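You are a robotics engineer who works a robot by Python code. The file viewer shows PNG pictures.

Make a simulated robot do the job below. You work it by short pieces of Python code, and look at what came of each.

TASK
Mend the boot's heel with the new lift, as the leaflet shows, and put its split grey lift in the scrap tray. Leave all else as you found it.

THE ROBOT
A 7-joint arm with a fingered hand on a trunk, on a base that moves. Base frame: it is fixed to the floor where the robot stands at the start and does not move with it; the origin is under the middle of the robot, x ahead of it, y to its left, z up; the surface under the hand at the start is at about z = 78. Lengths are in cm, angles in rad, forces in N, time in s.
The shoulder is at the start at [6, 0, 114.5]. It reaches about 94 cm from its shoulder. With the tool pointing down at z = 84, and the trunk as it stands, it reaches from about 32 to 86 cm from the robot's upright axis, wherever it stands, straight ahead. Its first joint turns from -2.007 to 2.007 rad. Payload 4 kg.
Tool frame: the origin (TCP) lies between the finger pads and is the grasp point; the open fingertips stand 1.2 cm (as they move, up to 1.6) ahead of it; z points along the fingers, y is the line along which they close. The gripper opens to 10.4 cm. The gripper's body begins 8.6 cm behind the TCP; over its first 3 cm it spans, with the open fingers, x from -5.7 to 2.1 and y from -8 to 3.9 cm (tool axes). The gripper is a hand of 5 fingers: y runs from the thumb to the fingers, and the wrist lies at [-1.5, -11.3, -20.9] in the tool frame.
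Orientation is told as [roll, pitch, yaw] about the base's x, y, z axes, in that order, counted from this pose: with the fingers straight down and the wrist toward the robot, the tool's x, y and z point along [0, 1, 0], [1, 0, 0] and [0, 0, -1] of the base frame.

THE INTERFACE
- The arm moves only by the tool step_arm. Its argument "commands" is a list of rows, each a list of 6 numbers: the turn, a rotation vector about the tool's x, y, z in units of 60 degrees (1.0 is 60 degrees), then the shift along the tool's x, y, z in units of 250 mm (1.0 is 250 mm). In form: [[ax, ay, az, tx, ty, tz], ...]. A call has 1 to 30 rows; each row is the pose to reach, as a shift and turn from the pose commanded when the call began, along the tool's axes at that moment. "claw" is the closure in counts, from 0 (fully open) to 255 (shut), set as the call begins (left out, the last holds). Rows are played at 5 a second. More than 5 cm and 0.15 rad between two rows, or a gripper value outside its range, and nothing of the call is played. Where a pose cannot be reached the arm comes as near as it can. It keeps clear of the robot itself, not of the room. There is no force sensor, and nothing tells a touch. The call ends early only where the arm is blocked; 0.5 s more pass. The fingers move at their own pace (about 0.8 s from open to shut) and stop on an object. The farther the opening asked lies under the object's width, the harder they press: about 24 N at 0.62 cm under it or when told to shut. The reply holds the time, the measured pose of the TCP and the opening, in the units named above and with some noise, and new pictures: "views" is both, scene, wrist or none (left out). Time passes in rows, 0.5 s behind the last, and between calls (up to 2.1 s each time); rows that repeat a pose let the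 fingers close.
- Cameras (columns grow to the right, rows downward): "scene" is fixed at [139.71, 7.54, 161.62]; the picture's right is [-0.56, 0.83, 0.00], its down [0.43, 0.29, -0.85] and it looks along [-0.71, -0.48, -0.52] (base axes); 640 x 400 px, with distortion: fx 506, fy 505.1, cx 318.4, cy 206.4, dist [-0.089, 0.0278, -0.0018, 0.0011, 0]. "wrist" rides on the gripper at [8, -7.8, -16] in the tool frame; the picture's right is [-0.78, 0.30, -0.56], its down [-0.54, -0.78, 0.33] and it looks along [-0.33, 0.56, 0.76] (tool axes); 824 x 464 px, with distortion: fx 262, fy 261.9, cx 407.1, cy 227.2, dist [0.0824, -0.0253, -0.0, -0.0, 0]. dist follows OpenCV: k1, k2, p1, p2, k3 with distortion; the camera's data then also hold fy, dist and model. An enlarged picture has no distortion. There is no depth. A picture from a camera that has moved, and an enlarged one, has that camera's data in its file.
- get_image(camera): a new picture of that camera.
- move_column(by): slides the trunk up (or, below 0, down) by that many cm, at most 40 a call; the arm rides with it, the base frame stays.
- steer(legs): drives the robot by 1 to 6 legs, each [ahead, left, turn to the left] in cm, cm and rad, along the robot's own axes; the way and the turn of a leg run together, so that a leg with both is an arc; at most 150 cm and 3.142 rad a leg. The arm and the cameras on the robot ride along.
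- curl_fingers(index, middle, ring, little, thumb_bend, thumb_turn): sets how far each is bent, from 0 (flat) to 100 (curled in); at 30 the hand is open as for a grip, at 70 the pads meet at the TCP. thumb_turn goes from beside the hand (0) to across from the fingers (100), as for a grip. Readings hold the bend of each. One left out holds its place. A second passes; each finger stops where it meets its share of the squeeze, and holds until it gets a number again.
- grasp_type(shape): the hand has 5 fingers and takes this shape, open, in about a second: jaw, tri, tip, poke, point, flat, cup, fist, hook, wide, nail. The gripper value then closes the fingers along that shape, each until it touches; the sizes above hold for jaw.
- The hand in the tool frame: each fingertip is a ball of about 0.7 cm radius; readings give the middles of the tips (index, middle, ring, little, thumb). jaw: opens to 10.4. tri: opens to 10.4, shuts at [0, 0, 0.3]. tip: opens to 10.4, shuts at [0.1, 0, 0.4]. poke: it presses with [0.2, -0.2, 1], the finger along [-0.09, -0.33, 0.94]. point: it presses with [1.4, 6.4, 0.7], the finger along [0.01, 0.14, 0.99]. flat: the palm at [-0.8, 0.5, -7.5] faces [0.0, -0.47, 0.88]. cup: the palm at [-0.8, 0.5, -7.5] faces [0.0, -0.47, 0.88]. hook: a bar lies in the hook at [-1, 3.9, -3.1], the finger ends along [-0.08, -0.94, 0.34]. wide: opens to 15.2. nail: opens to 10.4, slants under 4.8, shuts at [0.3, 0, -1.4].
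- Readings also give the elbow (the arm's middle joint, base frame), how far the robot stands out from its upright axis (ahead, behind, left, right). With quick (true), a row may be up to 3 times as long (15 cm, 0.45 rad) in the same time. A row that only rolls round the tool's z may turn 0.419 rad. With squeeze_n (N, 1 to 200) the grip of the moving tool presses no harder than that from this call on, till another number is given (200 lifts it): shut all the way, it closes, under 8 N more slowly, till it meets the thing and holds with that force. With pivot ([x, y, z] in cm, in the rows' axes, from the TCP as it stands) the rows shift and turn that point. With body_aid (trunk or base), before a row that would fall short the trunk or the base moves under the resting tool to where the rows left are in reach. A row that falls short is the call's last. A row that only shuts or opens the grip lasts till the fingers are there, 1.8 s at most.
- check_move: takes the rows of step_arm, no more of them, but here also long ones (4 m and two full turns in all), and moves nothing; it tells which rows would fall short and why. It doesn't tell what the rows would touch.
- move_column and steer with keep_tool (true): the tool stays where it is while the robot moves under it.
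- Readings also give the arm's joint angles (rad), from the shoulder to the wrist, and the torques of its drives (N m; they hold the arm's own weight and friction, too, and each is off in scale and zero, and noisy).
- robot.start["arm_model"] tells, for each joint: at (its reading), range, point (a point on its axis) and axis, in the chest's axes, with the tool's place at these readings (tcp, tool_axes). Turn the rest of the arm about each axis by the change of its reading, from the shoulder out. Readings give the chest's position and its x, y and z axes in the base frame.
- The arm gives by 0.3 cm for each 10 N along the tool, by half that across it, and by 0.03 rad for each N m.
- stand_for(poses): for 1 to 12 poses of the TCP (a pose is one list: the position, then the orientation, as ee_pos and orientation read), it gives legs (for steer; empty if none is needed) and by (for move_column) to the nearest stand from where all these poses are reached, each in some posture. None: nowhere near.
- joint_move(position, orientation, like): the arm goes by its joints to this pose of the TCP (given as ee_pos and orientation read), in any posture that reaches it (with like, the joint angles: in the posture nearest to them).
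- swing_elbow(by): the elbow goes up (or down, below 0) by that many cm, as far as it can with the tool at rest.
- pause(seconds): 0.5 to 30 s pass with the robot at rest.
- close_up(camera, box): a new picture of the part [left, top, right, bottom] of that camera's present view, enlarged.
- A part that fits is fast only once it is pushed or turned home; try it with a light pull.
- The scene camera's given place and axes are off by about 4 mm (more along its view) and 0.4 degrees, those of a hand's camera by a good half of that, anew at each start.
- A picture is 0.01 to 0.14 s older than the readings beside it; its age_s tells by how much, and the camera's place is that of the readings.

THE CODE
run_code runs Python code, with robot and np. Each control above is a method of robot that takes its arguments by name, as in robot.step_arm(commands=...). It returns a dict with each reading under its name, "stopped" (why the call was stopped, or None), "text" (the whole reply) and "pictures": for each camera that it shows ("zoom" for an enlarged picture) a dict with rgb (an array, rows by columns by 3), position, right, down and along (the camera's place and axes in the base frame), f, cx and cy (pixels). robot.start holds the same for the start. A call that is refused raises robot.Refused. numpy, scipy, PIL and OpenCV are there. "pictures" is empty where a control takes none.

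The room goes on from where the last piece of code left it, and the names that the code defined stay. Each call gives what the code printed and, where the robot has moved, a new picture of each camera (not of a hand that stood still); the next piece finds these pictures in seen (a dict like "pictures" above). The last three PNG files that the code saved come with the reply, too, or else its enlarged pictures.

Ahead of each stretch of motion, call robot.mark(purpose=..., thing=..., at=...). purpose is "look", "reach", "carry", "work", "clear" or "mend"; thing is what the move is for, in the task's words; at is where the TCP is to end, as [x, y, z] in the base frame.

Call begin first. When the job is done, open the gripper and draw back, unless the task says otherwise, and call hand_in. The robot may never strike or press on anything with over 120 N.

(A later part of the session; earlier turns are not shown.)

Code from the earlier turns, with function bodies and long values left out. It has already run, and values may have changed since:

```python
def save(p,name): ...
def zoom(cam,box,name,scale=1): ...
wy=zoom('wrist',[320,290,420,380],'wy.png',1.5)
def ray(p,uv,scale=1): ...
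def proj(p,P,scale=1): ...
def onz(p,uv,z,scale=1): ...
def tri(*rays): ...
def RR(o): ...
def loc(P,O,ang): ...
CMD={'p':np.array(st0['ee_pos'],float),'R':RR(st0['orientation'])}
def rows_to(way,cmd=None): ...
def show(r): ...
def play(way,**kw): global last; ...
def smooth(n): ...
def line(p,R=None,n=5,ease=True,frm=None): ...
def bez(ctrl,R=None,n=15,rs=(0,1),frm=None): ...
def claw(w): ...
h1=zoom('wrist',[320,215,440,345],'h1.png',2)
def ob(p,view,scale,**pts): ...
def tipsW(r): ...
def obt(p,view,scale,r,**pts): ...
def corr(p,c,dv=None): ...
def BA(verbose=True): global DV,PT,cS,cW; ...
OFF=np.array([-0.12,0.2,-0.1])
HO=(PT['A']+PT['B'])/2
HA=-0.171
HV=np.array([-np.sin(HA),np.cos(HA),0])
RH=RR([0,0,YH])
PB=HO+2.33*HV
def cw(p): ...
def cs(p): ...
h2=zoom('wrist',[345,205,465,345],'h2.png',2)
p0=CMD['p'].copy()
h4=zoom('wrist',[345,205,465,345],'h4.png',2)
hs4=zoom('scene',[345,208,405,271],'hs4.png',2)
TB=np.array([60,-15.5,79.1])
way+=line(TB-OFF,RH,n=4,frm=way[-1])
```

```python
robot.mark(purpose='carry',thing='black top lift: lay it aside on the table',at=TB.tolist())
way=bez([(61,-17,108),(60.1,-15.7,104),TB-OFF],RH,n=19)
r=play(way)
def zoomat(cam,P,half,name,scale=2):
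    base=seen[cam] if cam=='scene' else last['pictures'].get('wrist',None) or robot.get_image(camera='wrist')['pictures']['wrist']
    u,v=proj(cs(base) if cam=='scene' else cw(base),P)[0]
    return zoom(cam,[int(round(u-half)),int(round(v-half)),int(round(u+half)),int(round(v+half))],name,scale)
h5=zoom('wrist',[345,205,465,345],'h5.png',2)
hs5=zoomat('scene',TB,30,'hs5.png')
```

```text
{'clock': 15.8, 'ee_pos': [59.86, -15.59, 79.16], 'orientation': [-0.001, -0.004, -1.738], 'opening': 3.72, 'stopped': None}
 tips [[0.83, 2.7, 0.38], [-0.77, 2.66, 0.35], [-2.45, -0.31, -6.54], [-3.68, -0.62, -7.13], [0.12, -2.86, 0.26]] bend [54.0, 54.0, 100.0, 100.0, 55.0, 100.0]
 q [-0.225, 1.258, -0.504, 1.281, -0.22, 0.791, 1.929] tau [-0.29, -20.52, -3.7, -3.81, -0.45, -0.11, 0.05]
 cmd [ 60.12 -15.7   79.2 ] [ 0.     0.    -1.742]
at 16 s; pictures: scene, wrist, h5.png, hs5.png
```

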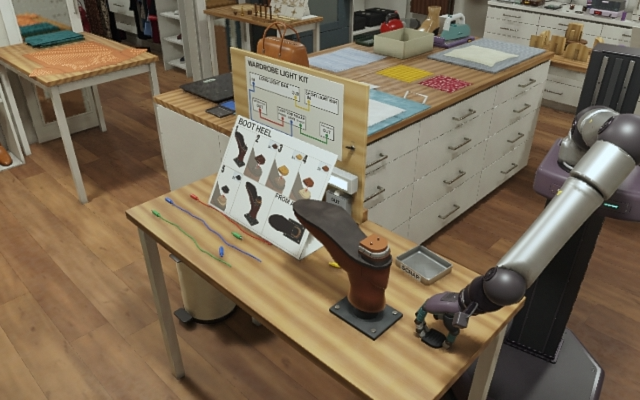

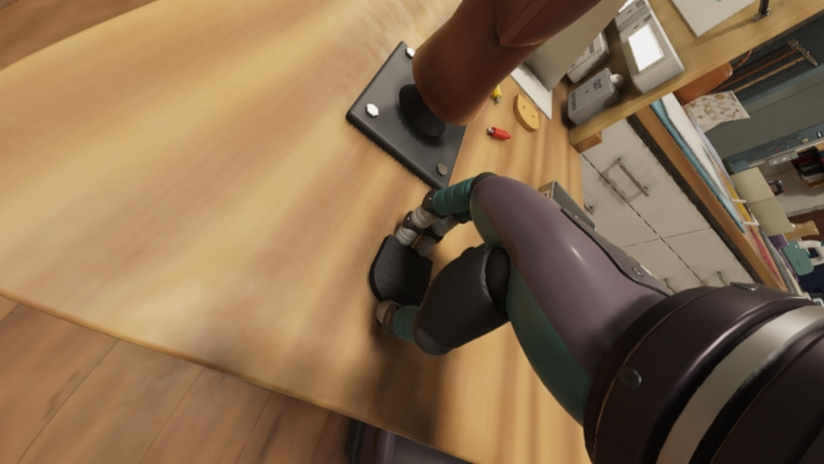

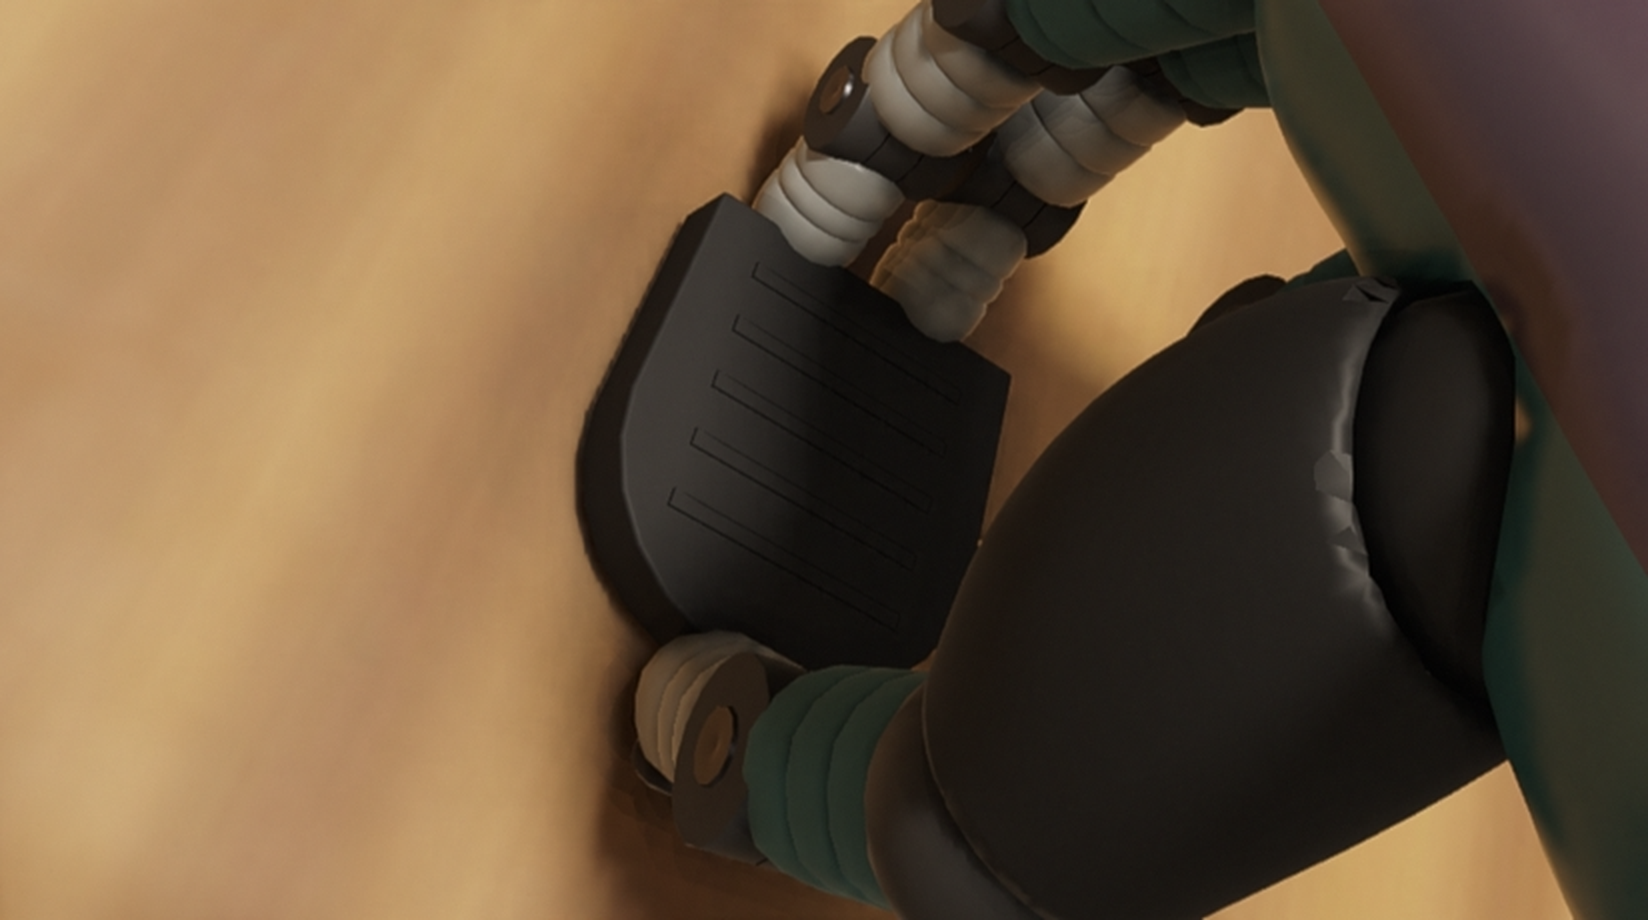

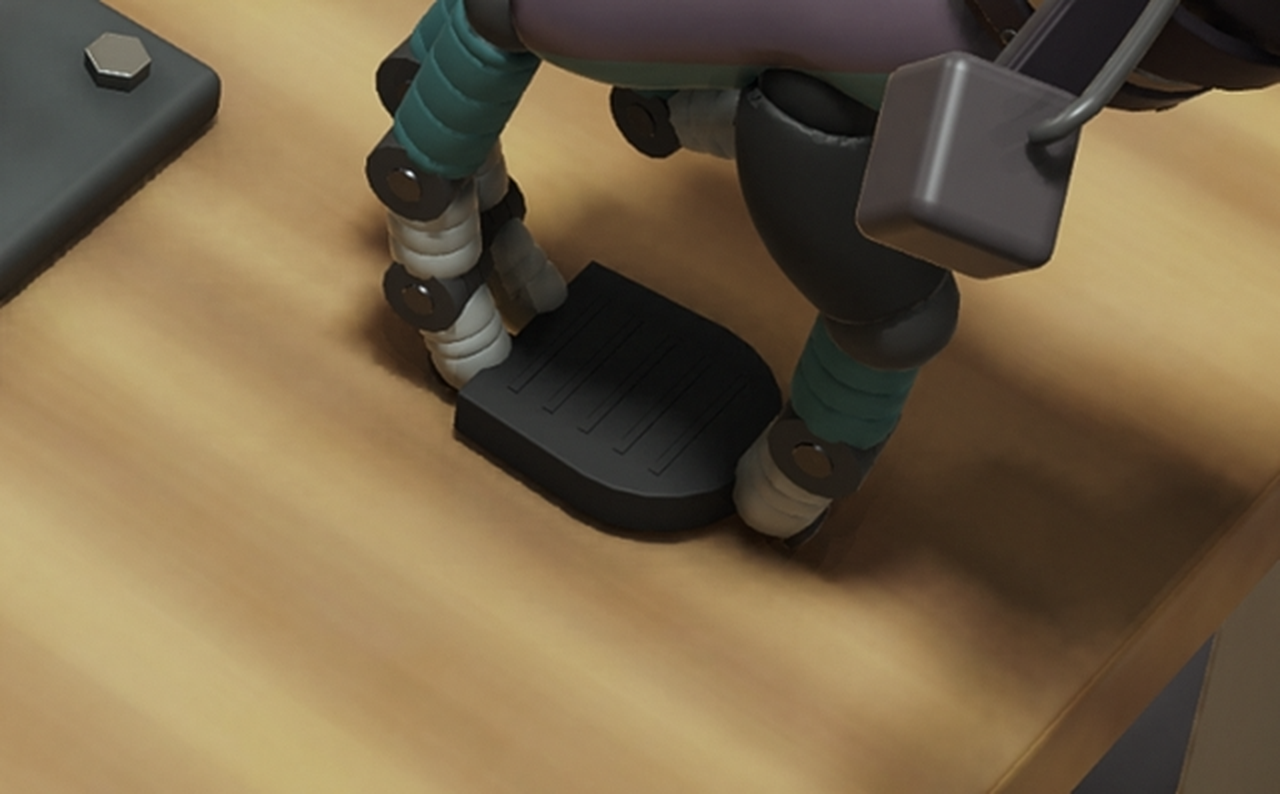

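```python
y5=zoom('wrist',[480,80,560,150],'y5.png',2)
b5=zoom('wrist',[340,35,480,195],'b5.png',2)
o5=zoom('scene',[345,222,405,278],'o5.png',2)
R5=last
```

```text
at 16 s; pictures: y5.png, b5.png, o5.png
```

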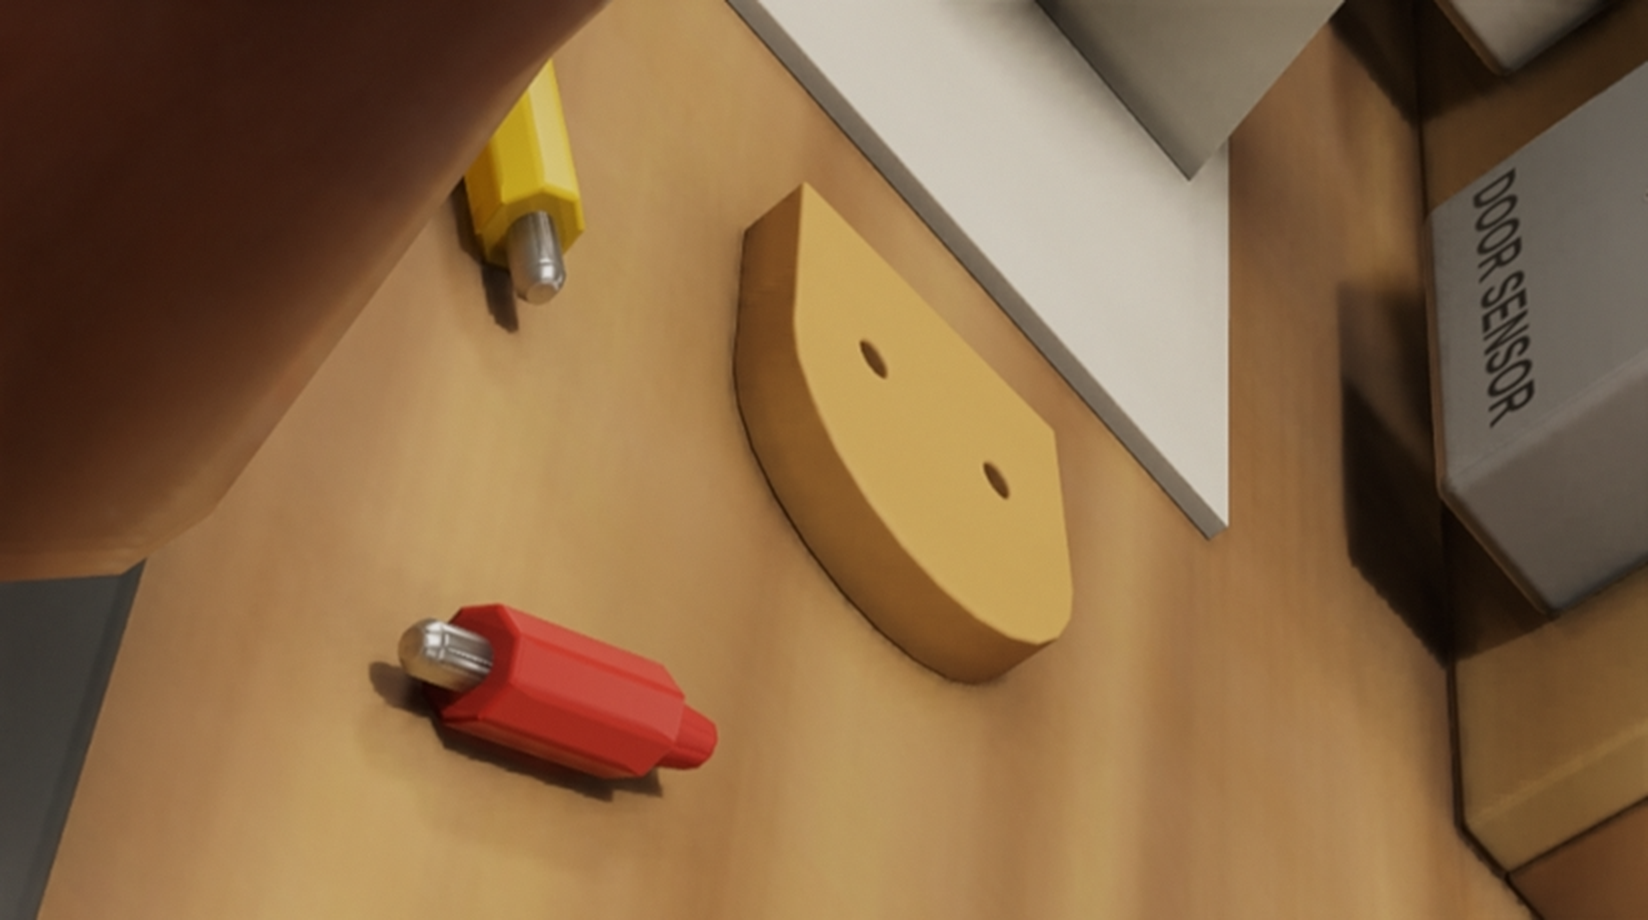

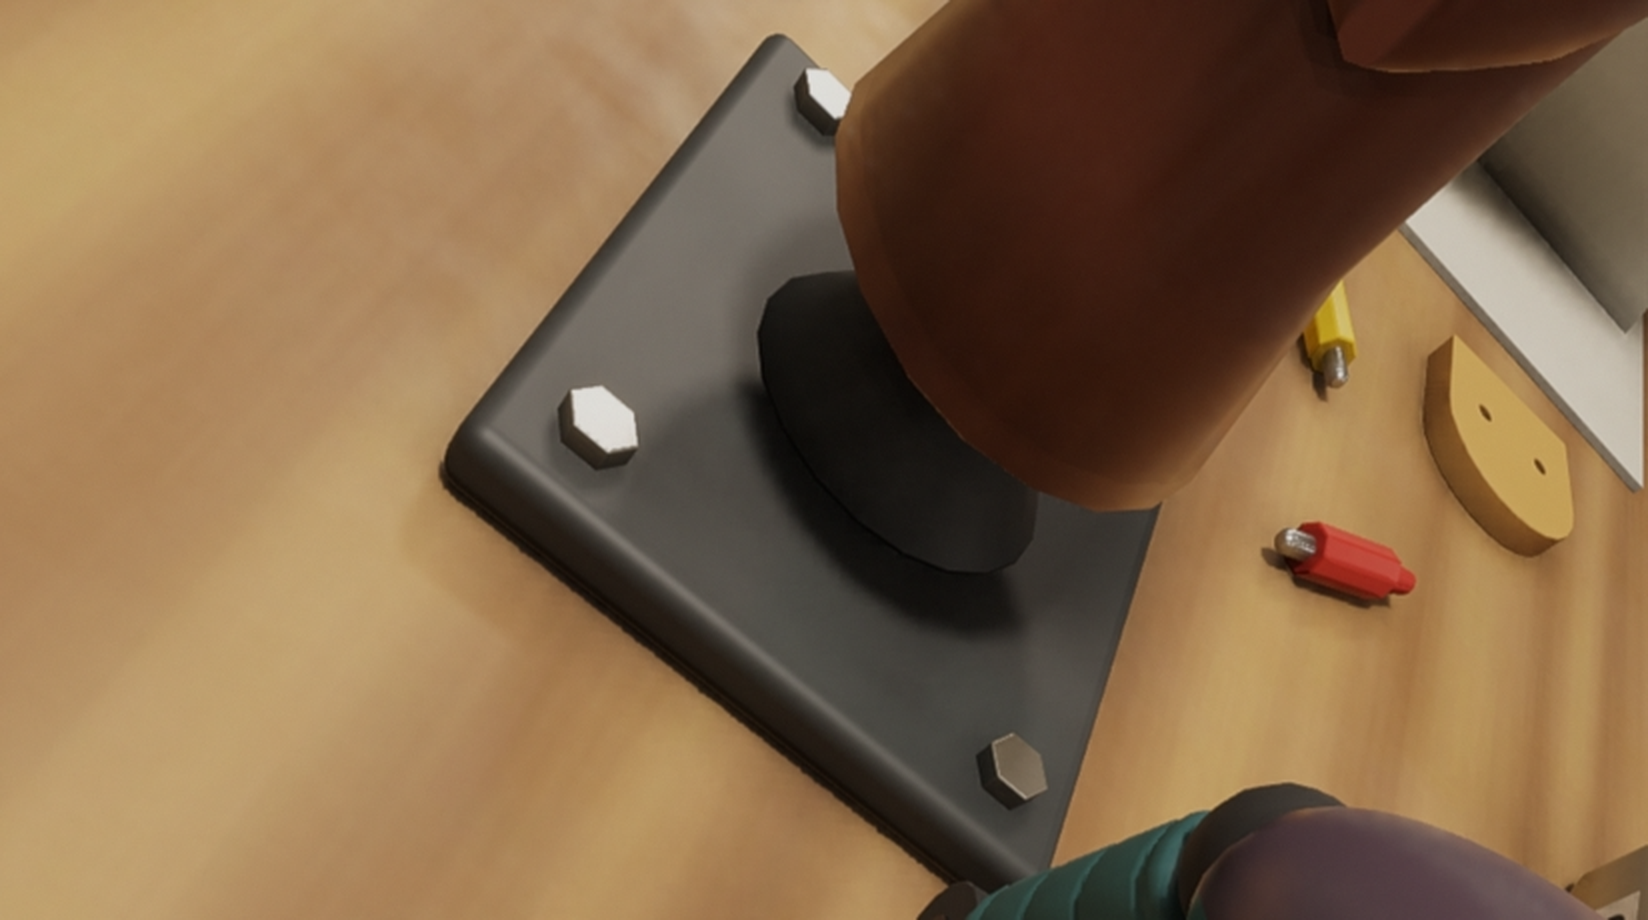

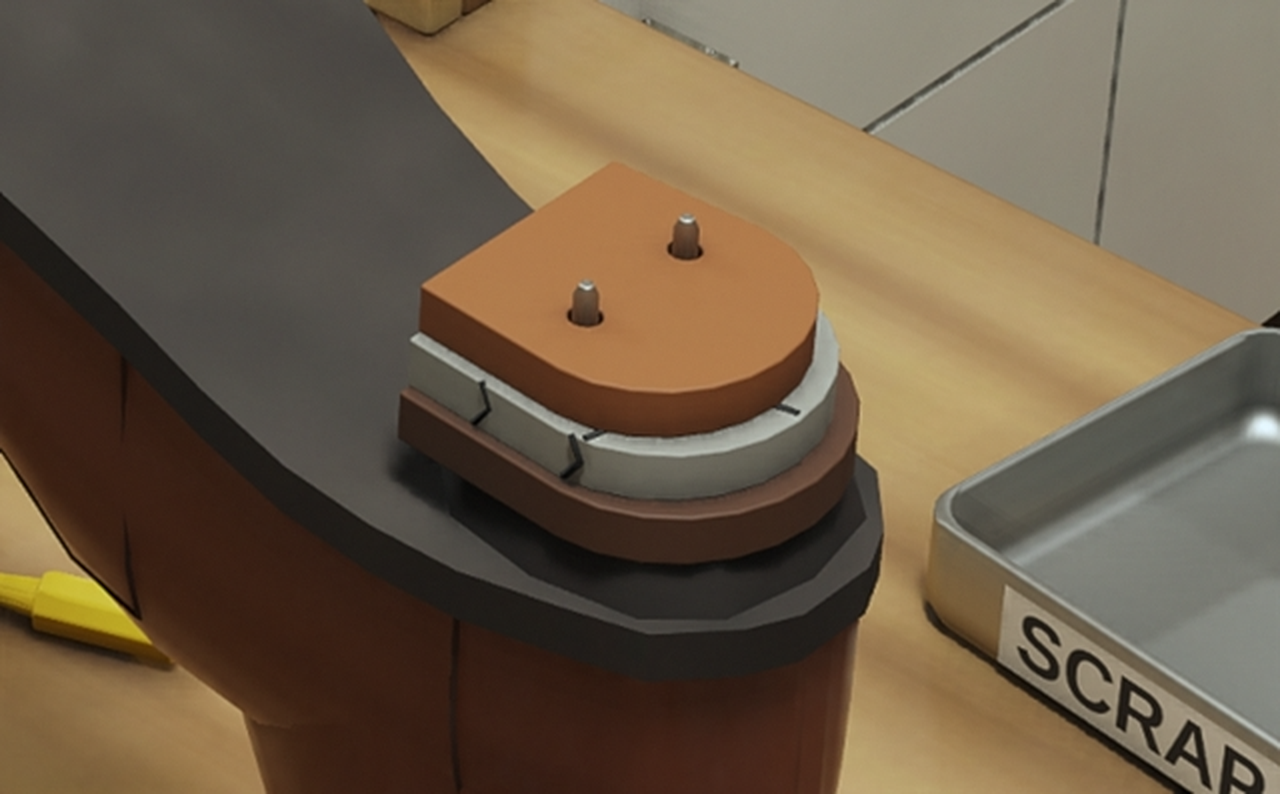

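```python
ob(y5,'w5',2,yh1=(874,359),yh2=(996,480),yc1=(805,183),yc2=(1054,432),lb=(1228,525))
ob(b5,'w5',2,b1=(1018,767),b2=(602,420))
ob(wy,'w0',1.5,yh1=(585,300),yc1=(676,294))
ob(h1,'w1',2,yc2=(1233,181));ob(h2,'w2',2,yc2=(1107,212))
ob(hs5,'S',2,b1=(116,55),kA=(459,394),kB=(593,262));ob(h5,'w5',2,kA=(724,193),kB=(1011,376))
BA()
G_tb=(CMD['p'].copy(),CMD['R'].copy())
PO=HO+2.56*HV;PO[2]=99.74
OFF=np.array([-0.04,0.2,-0.08])
p0=CMD['p'].copy()
robot.mark(purpose='clear',thing='black top lift',at=(p0+[0,0,1]).tolist())
r=play([(p0,RH)],claw=claw(6.9))
robot.mark(purpose='reach',thing='orange lift of the heel',at=PO.tolist())
way=bez([(60.1,-15.7,104),(60.6,-17,112),(61.3,-31.5,112),(PO-OFF)+[0,0,5],PO-OFF],RH,n=22)
print(np.array([w[0] for w in way]).T)
```

```text
cS [ 0.306 -0.262 -1.094  0.001 -0.007 -0.004] cW [-0.223  0.308  0.442 -0.001 -0.001 -0.001] {'w0': array([ 0.012,  0.019, -0.006,  0.001, -0.001,  0.   ]), 'w1': array([-0.047, -0.026,  0.005,  0.   ,  0.001,  0.   ]), 'w2': array([ 0.013,  0.039,  0.023, -0.   ,  0.001, -0.   ]), 'w5': array([-0.019, -0.013, -0.003,  0.   , -0.   , -0.   ])} rms 0.5059930730382528
A [ 62.888 -34.208 100.547]
B [ 58.675 -33.469 100.574]
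b1 [ 57.939 -26.599  79.396]
b2 [ 65.874 -27.953  79.384]
b3 [ 64.005 -38.819  79.447]
bA [ 63.446 -34.277  97.847]
cr [ 61.576 -28.532  98.724]
g1 [ 62.845 -30.58  100.586]
g2 [ 59.893 -30.078 100.604]
g3 [ 62.363 -33.513 100.62 ]
g4 [ 59.391 -33.03  100.613]
gA [ 63.26  -34.246  98.763]
kA [ 61.605 -18.066  78.948]
kB [ 57.329 -17.447  78.907]
lb [ 34.27  -54.861  78.216]
lt [ 38.372 -55.693 104.333]
oA [ 63.049 -34.238  99.615]
yc1 [ 44.596 -51.818  78.792]
yc2 [ 39.599 -51.561  78.786]
yh1 [ 43.455 -49.454  78.801]
yh2 [ 41.046 -49.337  78.785]
yp [ 50.193 -50.371  78.421]
[]
[[ 0.554  0.309  1.174  0.471 -0.47  -1.04  -0.648  0.113 -0.038  0.929 -0.538 -1.575]
 [ 0.039  0.589 -1.114 -0.47   0.196 -1.054  0.354  0.188  0.468 -2.002  0.631  0.501]]
{'clock': 17.3, 'ee_pos': [59.83, -15.57, 79.14], 'orientation': [-0.003, -0.004, -1.738], 'opening': 6.84, 'stopped': None}
 tips [[0.78, 4.18, 0.44], [-1.0, 4.01, 0.4], [-2.53, -0.68, -5.44], [-3.59, -0.96, -6.21], [-0.03, -4.27, 0.25]] bend [43.0, 44.0, 95.0, 96.0, 44.0, 99.0]
 q [-0.227, 1.26, -0.504, 1.283, -0.22, 0.791, 1.93] tau [0.2, -20.68, -3.36, -4.5, -0.44, 0.08, -0.01]
 cmd [ 60.12 -15.7   79.2 ] [ 0.     0.    -1.742]
[[ 60.12   60.12   60.12   60.122  60.128  60.14   60.159  60.189  60.234  60.297  60.385  60.503  60.656  60.834  61.006  61.14   61.22   61.257
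   61.269  61.272  61.272  61.272]
 [-15.7   -15.701 -15.706 -15.719 -15.75  -15.813 -15.933 -16.142 -16.491 -17.053 -17.932 -19.268 -21.208 -23.744 -26.485 -28.82  -30.362 -31.144
  -31.443 -31.521 -31.531 -31.531]
 [ 79.473  80.256  81.5    83.152  85.162  87.478  90.047  92.816  95.724  98.702 101.654 104.425 106.735 108.149 108.307 107.292 105.584 103.74
  102.117 100.876 100.093  99.82 ]]
at 17 s; pictures: scene, wrist
```

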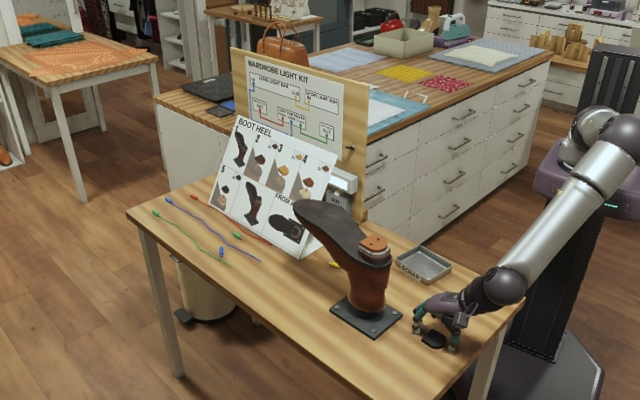

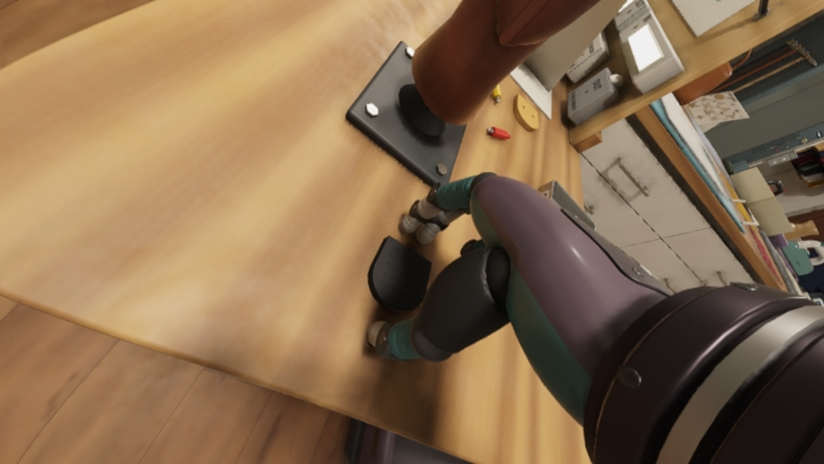

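```python
k6=zoom('wrist',[345,205,465,345],'k6.png',2); Rk6=last
HO=(PT['A']+PT['B'])/2
PO=HO+2.56*HV;PO[2]=99.71
way=bez([(60.1,-15.7,104),(60.6,-16,109),(61.3,-32,109),(PO-OFF)+[0,0,5],PO-OFF],RH,n=21)
r=play(way)
h6=zoom('wrist',[345,205,465,345],'h6.png',2)
hs6=zoom('scene',[345,215,405,278],'hs6.png',2)
print(PO)
```

```text
{'clock': 21.9, 'ee_pos': [61.1, -31.4, 99.8], 'orientation': [-0.003, -0.002, -1.738], 'opening': 6.83, 'stopped': None}
 tips [[0.78, 4.18, 0.44], [-1.0, 4.01, 0.4], [-2.53, -0.68, -5.44], [-3.59, -0.96, -6.21], [-0.03, -4.27, 0.25]] bend [43.0, 44.0, 95.0, 96.0, 44.0, 99.0]
 q [0.059, 0.962, -0.552, 1.133, -0.223, 0.995, 1.484] tau [-0.11, -20.43, -3.47, -6.45, -0.72, -0.32, 0.04]
 cmd [ 61.257 -31.516  99.79 ] [ 0.     0.    -1.742]
[ 61.217 -31.316  99.71 ]
at 22 s; pictures: scene, wrist, k6.png, h6.png, hs6.png
```

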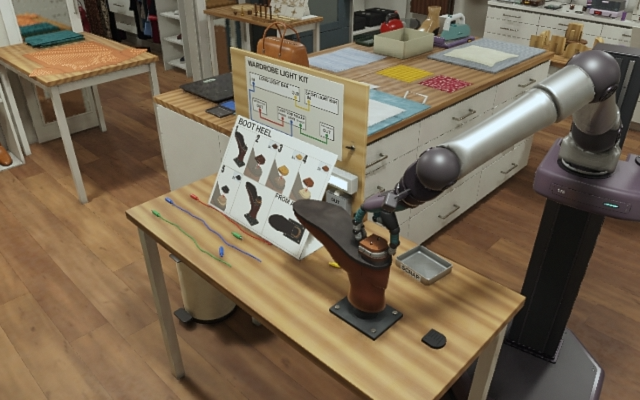

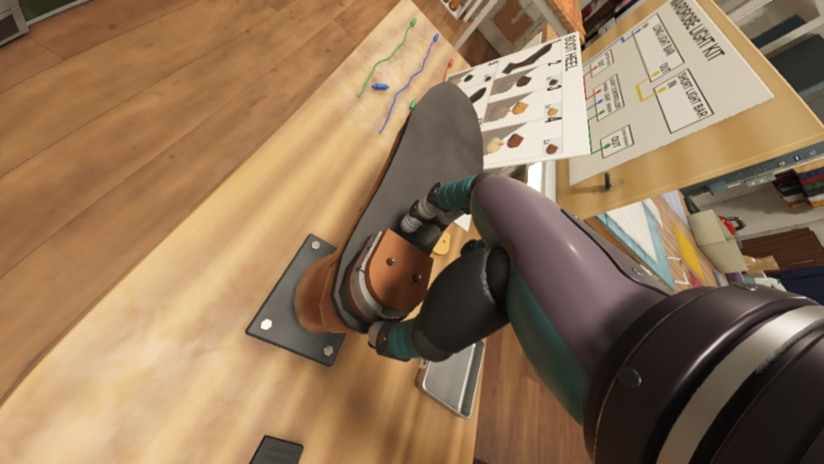

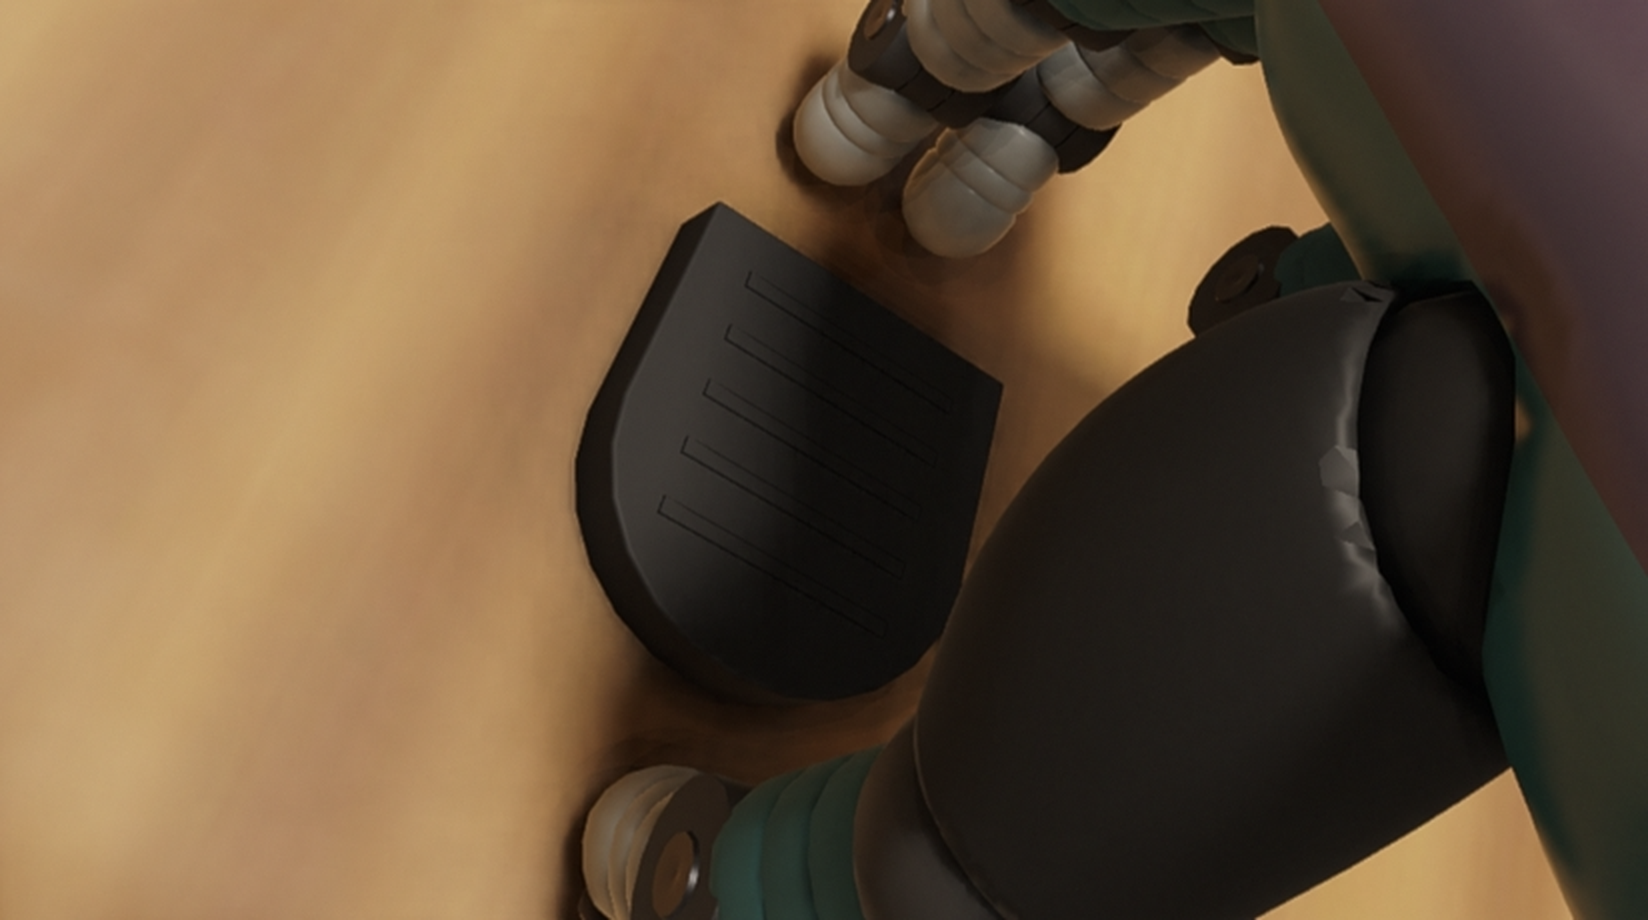

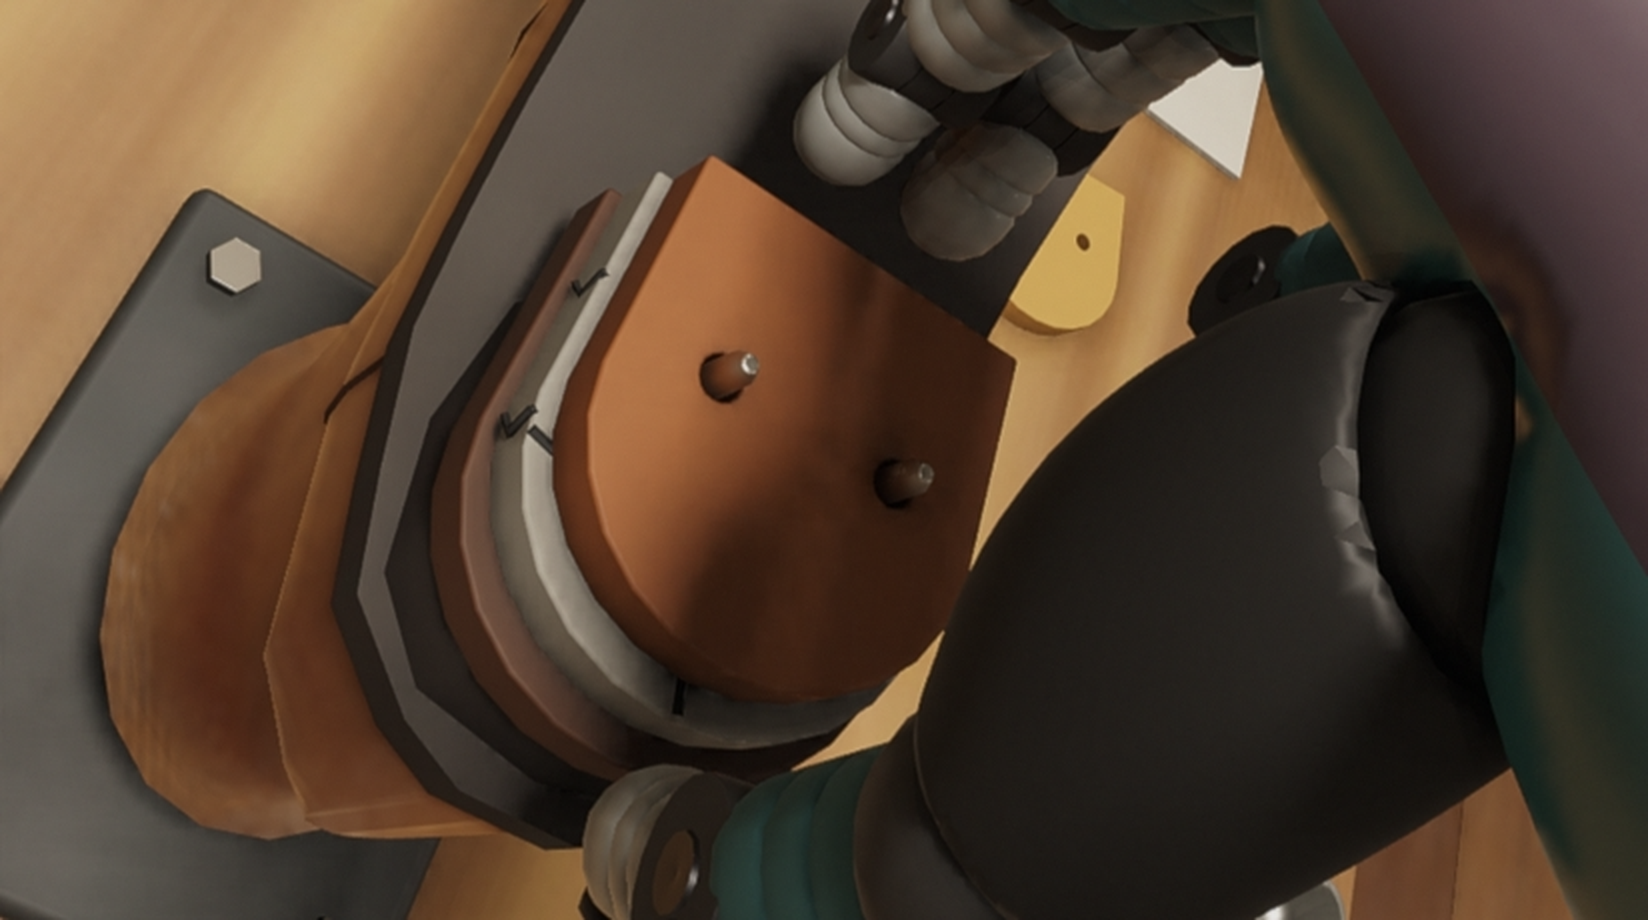

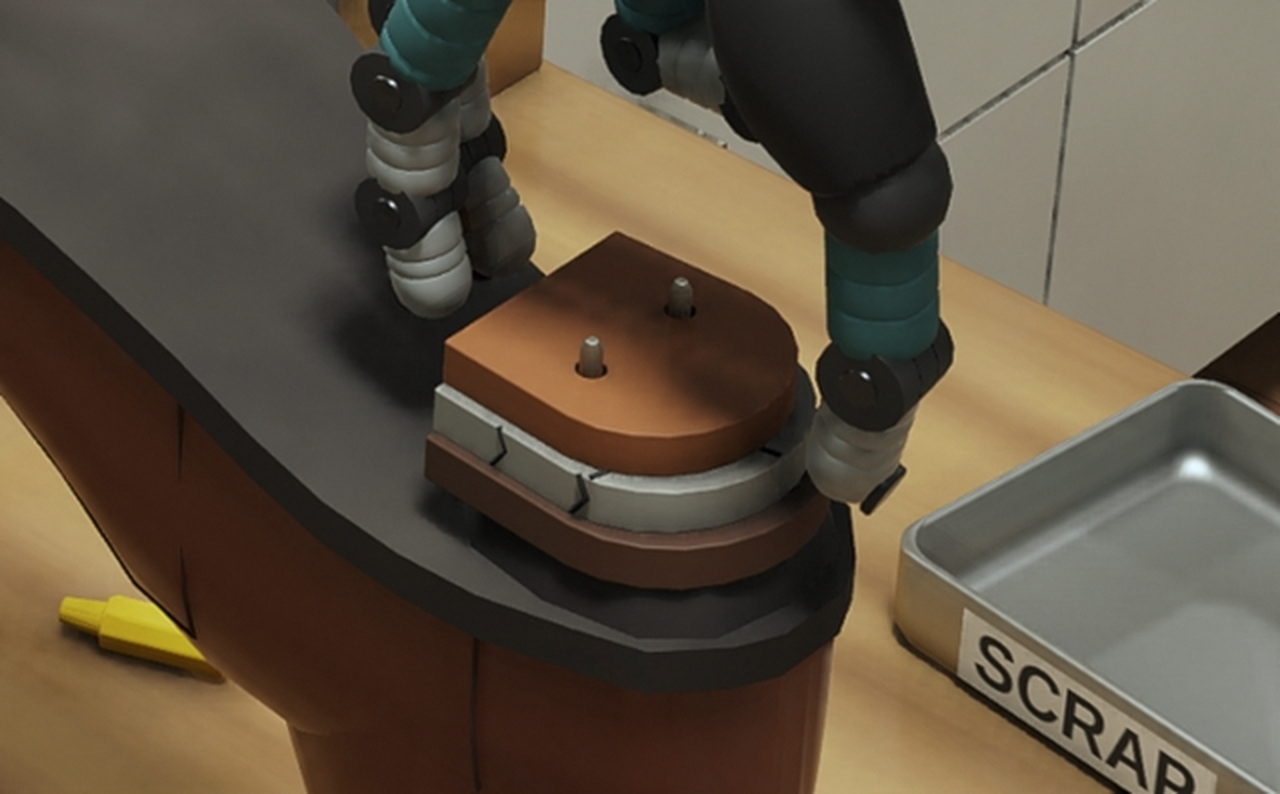

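```python
R6=last
r=play([(CMD['p'],CMD['R'])],claw=255,squeeze_n=24)
h7=zoom('wrist',[345,205,465,345],'h7.png',2);R7=last
G_or=(CMD['p'].copy(),CMD['R'].copy())
robot.mark(purpose='work',thing='orange lift: pull it off the pins',at=(PO+[0,0,3.6]).tolist())
p0=CMD['p'].copy()
r=play([(p0+[0,0,d],RH) for d in (0.15,0.35,0.6,0.9,1.3,1.7,2.2,2.8,3.3,3.6)])
h8=zoom('wrist',[345,205,465,345],'h8.png',2);R8=last
hs8=zoom('scene',[345,208,405,271],'hs8.png',2)
```

```text
{'clock': 23.8, 'ee_pos': [61.09, -31.36, 99.76], 'orientation': [0.0, 0.001, -1.738], 'opening': 4.17, 'stopped': None}
 tips [[0.98, 3.02, 0.31], [-0.75, 3.0, 0.34], [-2.51, -0.68, -6.14], [-3.61, -0.75, -6.67], [0.02, -2.95, 0.32]] bend [53.0, 53.0, 99.0, 100.0, 55.0, 100.0]
 q [0.058, 0.963, -0.552, 1.133, -0.223, 0.995, 1.484] tau [0.2, -21.4, -3.32, -6.89, -0.59, -0.25, -0.03]
 cmd [ 61.257 -31.516  99.79 ] [ 0.     0.    -1.742]
{'clock': 26.2, 'ee_pos': [61.04, -31.37, 103.49], 'orientation': [0.0, -0.001, -1.738], 'opening': 4.09, 'stopped': None}
 tips [[0.98, 3.02, 0.31], [-0.82, 2.92, 0.38], [-2.52, -0.49, -6.52], [-3.75, -0.54, -7.02], [0.02, -2.95, 0.32]] bend [53.0, 53.0, 100.0, 100.0, 55.0, 100.0]
 q [0.058, 0.913, -0.559, 1.107, -0.225, 1.058, 1.447] tau [0.66, -21.39, -3.47, -7.32, -0.77, -0.17, -0.02]
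 cmd [ 61.257 -31.516 103.39 ] [ 0.     0.    -1.742]
at 26 s; pictures: scene, wrist, h7.png, h8.png, hs8.png
```

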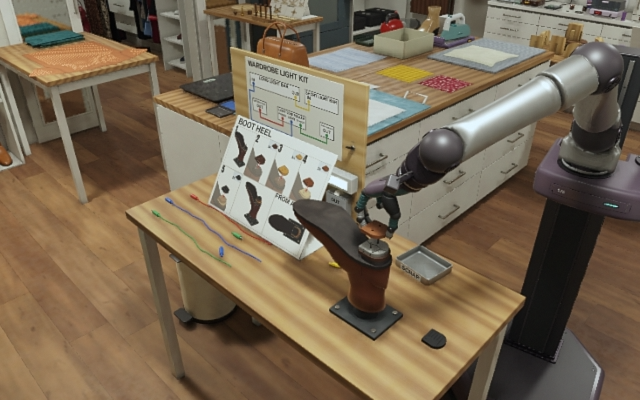

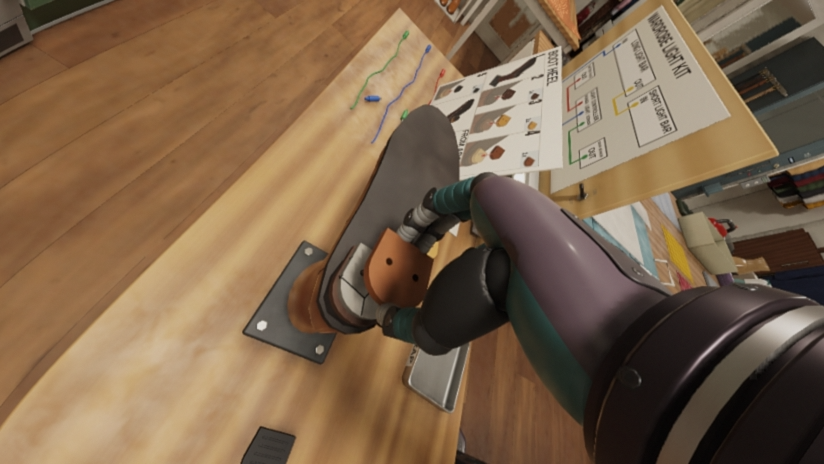

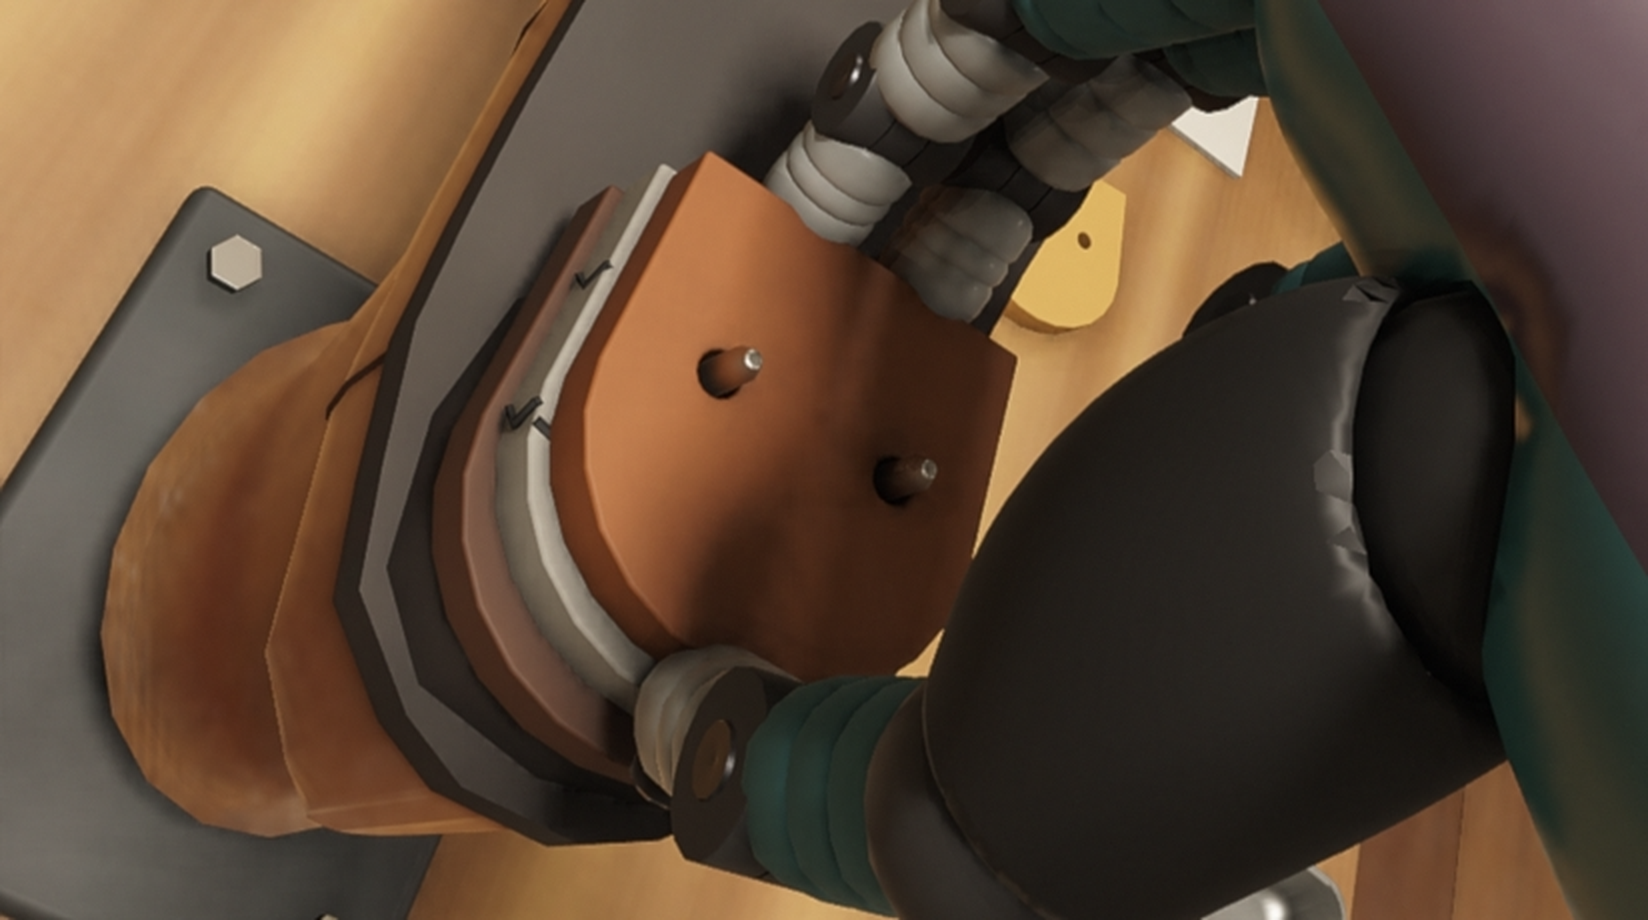

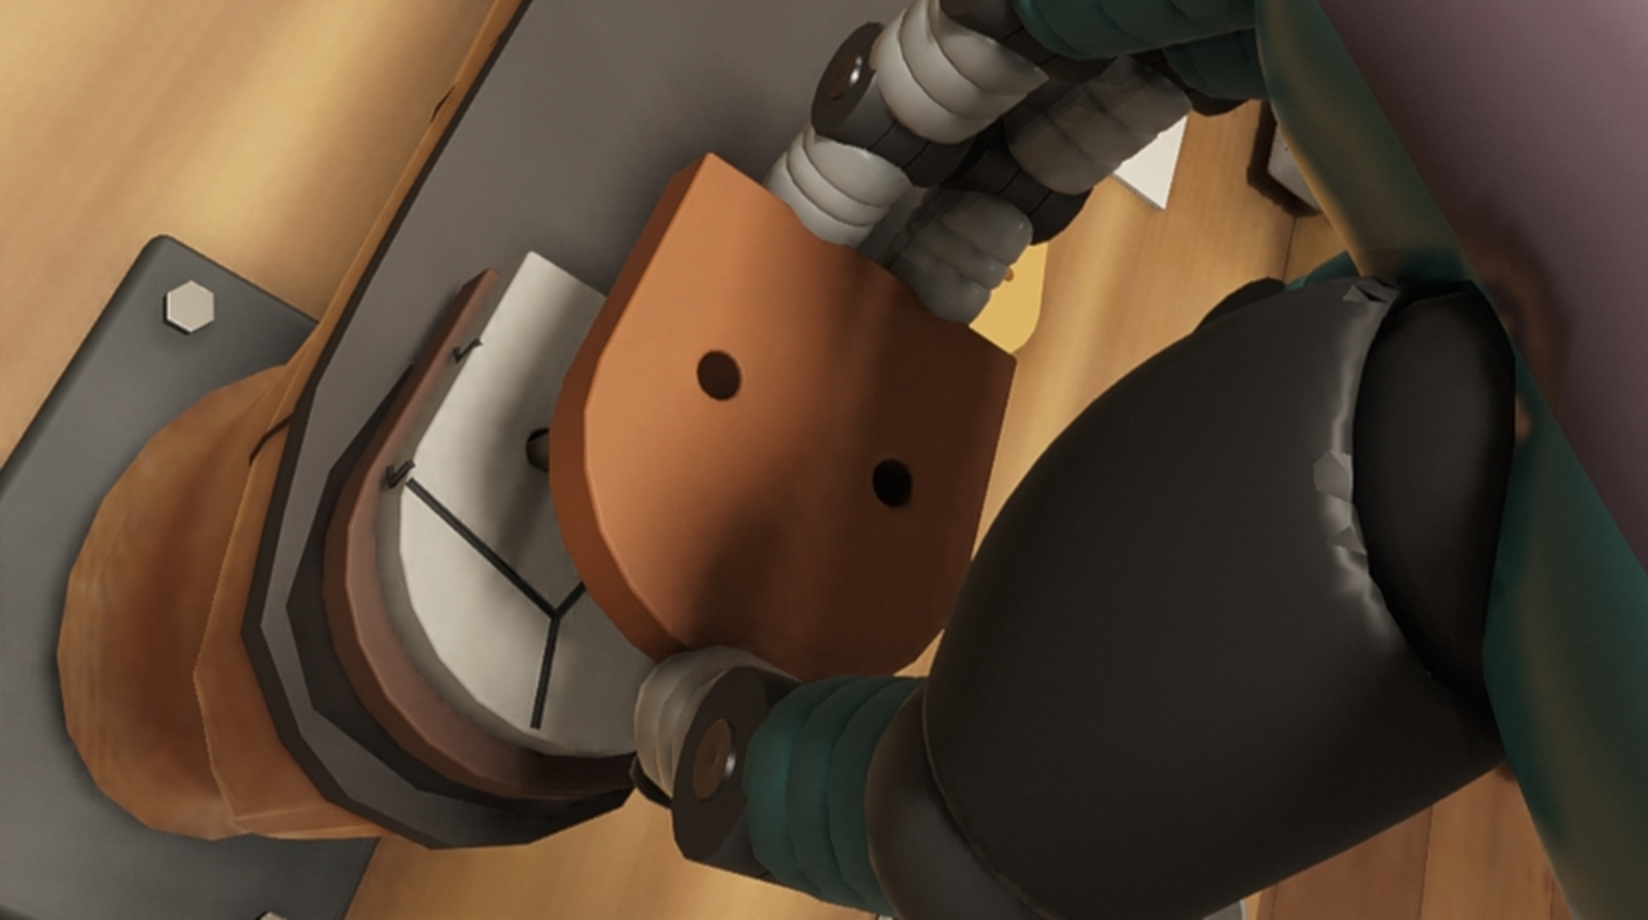

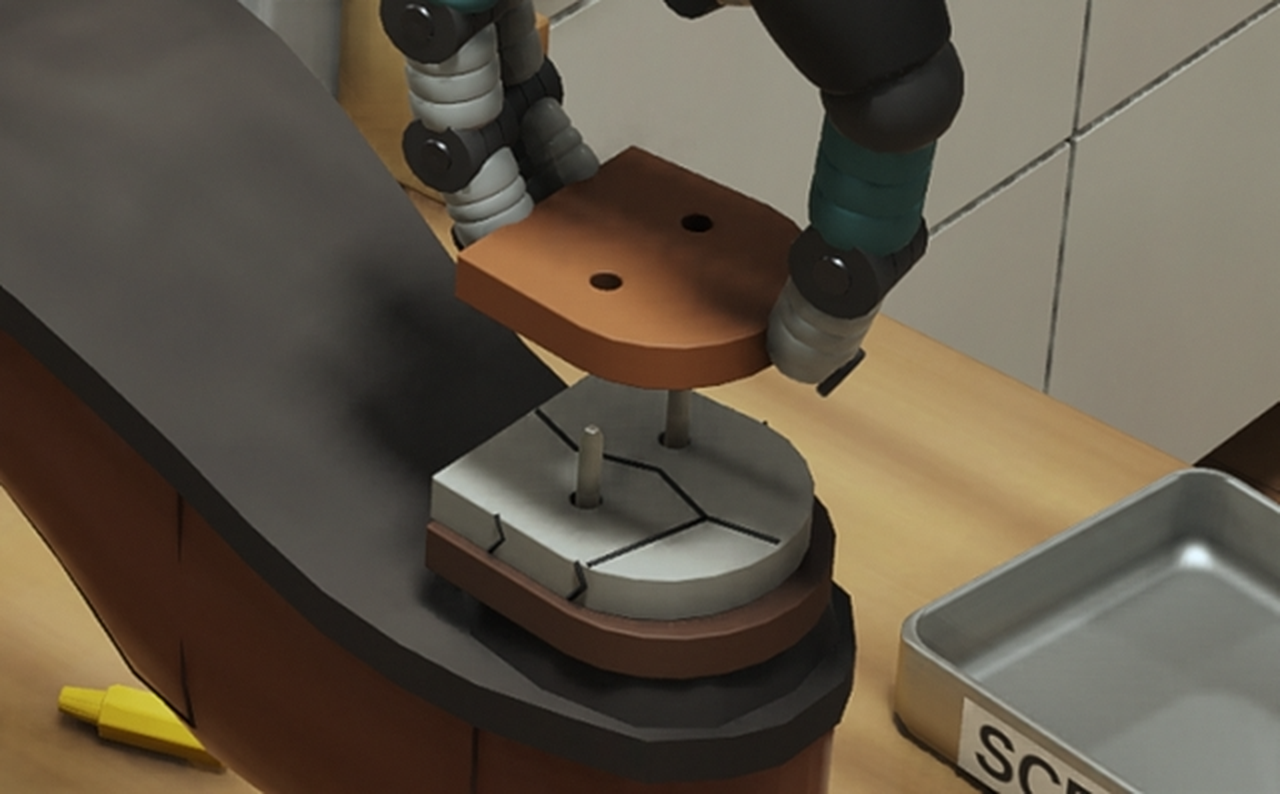

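```python
TO=np.array([52.3,-16.3,79.2])  # commanded
robot.mark(purpose='carry',thing='orange lift: lay it aside on the table',at=TO.tolist())
way=bez([(58,-19,107),(52.3,-16.3,104),TO],RH,n=19)
r=play(way)
h9=zoom('wrist',[345,205,465,345],'h9.png',2);R9=last
hs9=zoomat('scene',TO,30,'hs9.png')
o9=zoom('scene',[345,222,405,278],'o9.png',2)
```

```text
{'clock': 30.3, 'ee_pos': [51.95, -16.13, 79.27], 'orientation': [0.0, -0.001, -1.738], 'opening': 4.09, 'stopped': None}
 tips [[0.77, 2.88, 0.45], [-0.88, 2.92, 0.33], [-2.52, -0.49, -6.52], [-3.75, -0.54, -7.02], [0.02, -2.95, 0.32]] bend [53.0, 53.0, 100.0, 100.0, 55.0, 100.0]
 q [-0.295, 1.166, -0.539, 1.604, -0.257, 0.585, 1.993] tau [0.51, -18.47, -3.7, -2.93, -0.28, 0.0, -0.03]
 cmd [ 52.3 -16.3  79.2] [ 0.     0.    -1.742]
at 30 s; pictures: scene, wrist, h9.png, hs9.png, o9.png
```

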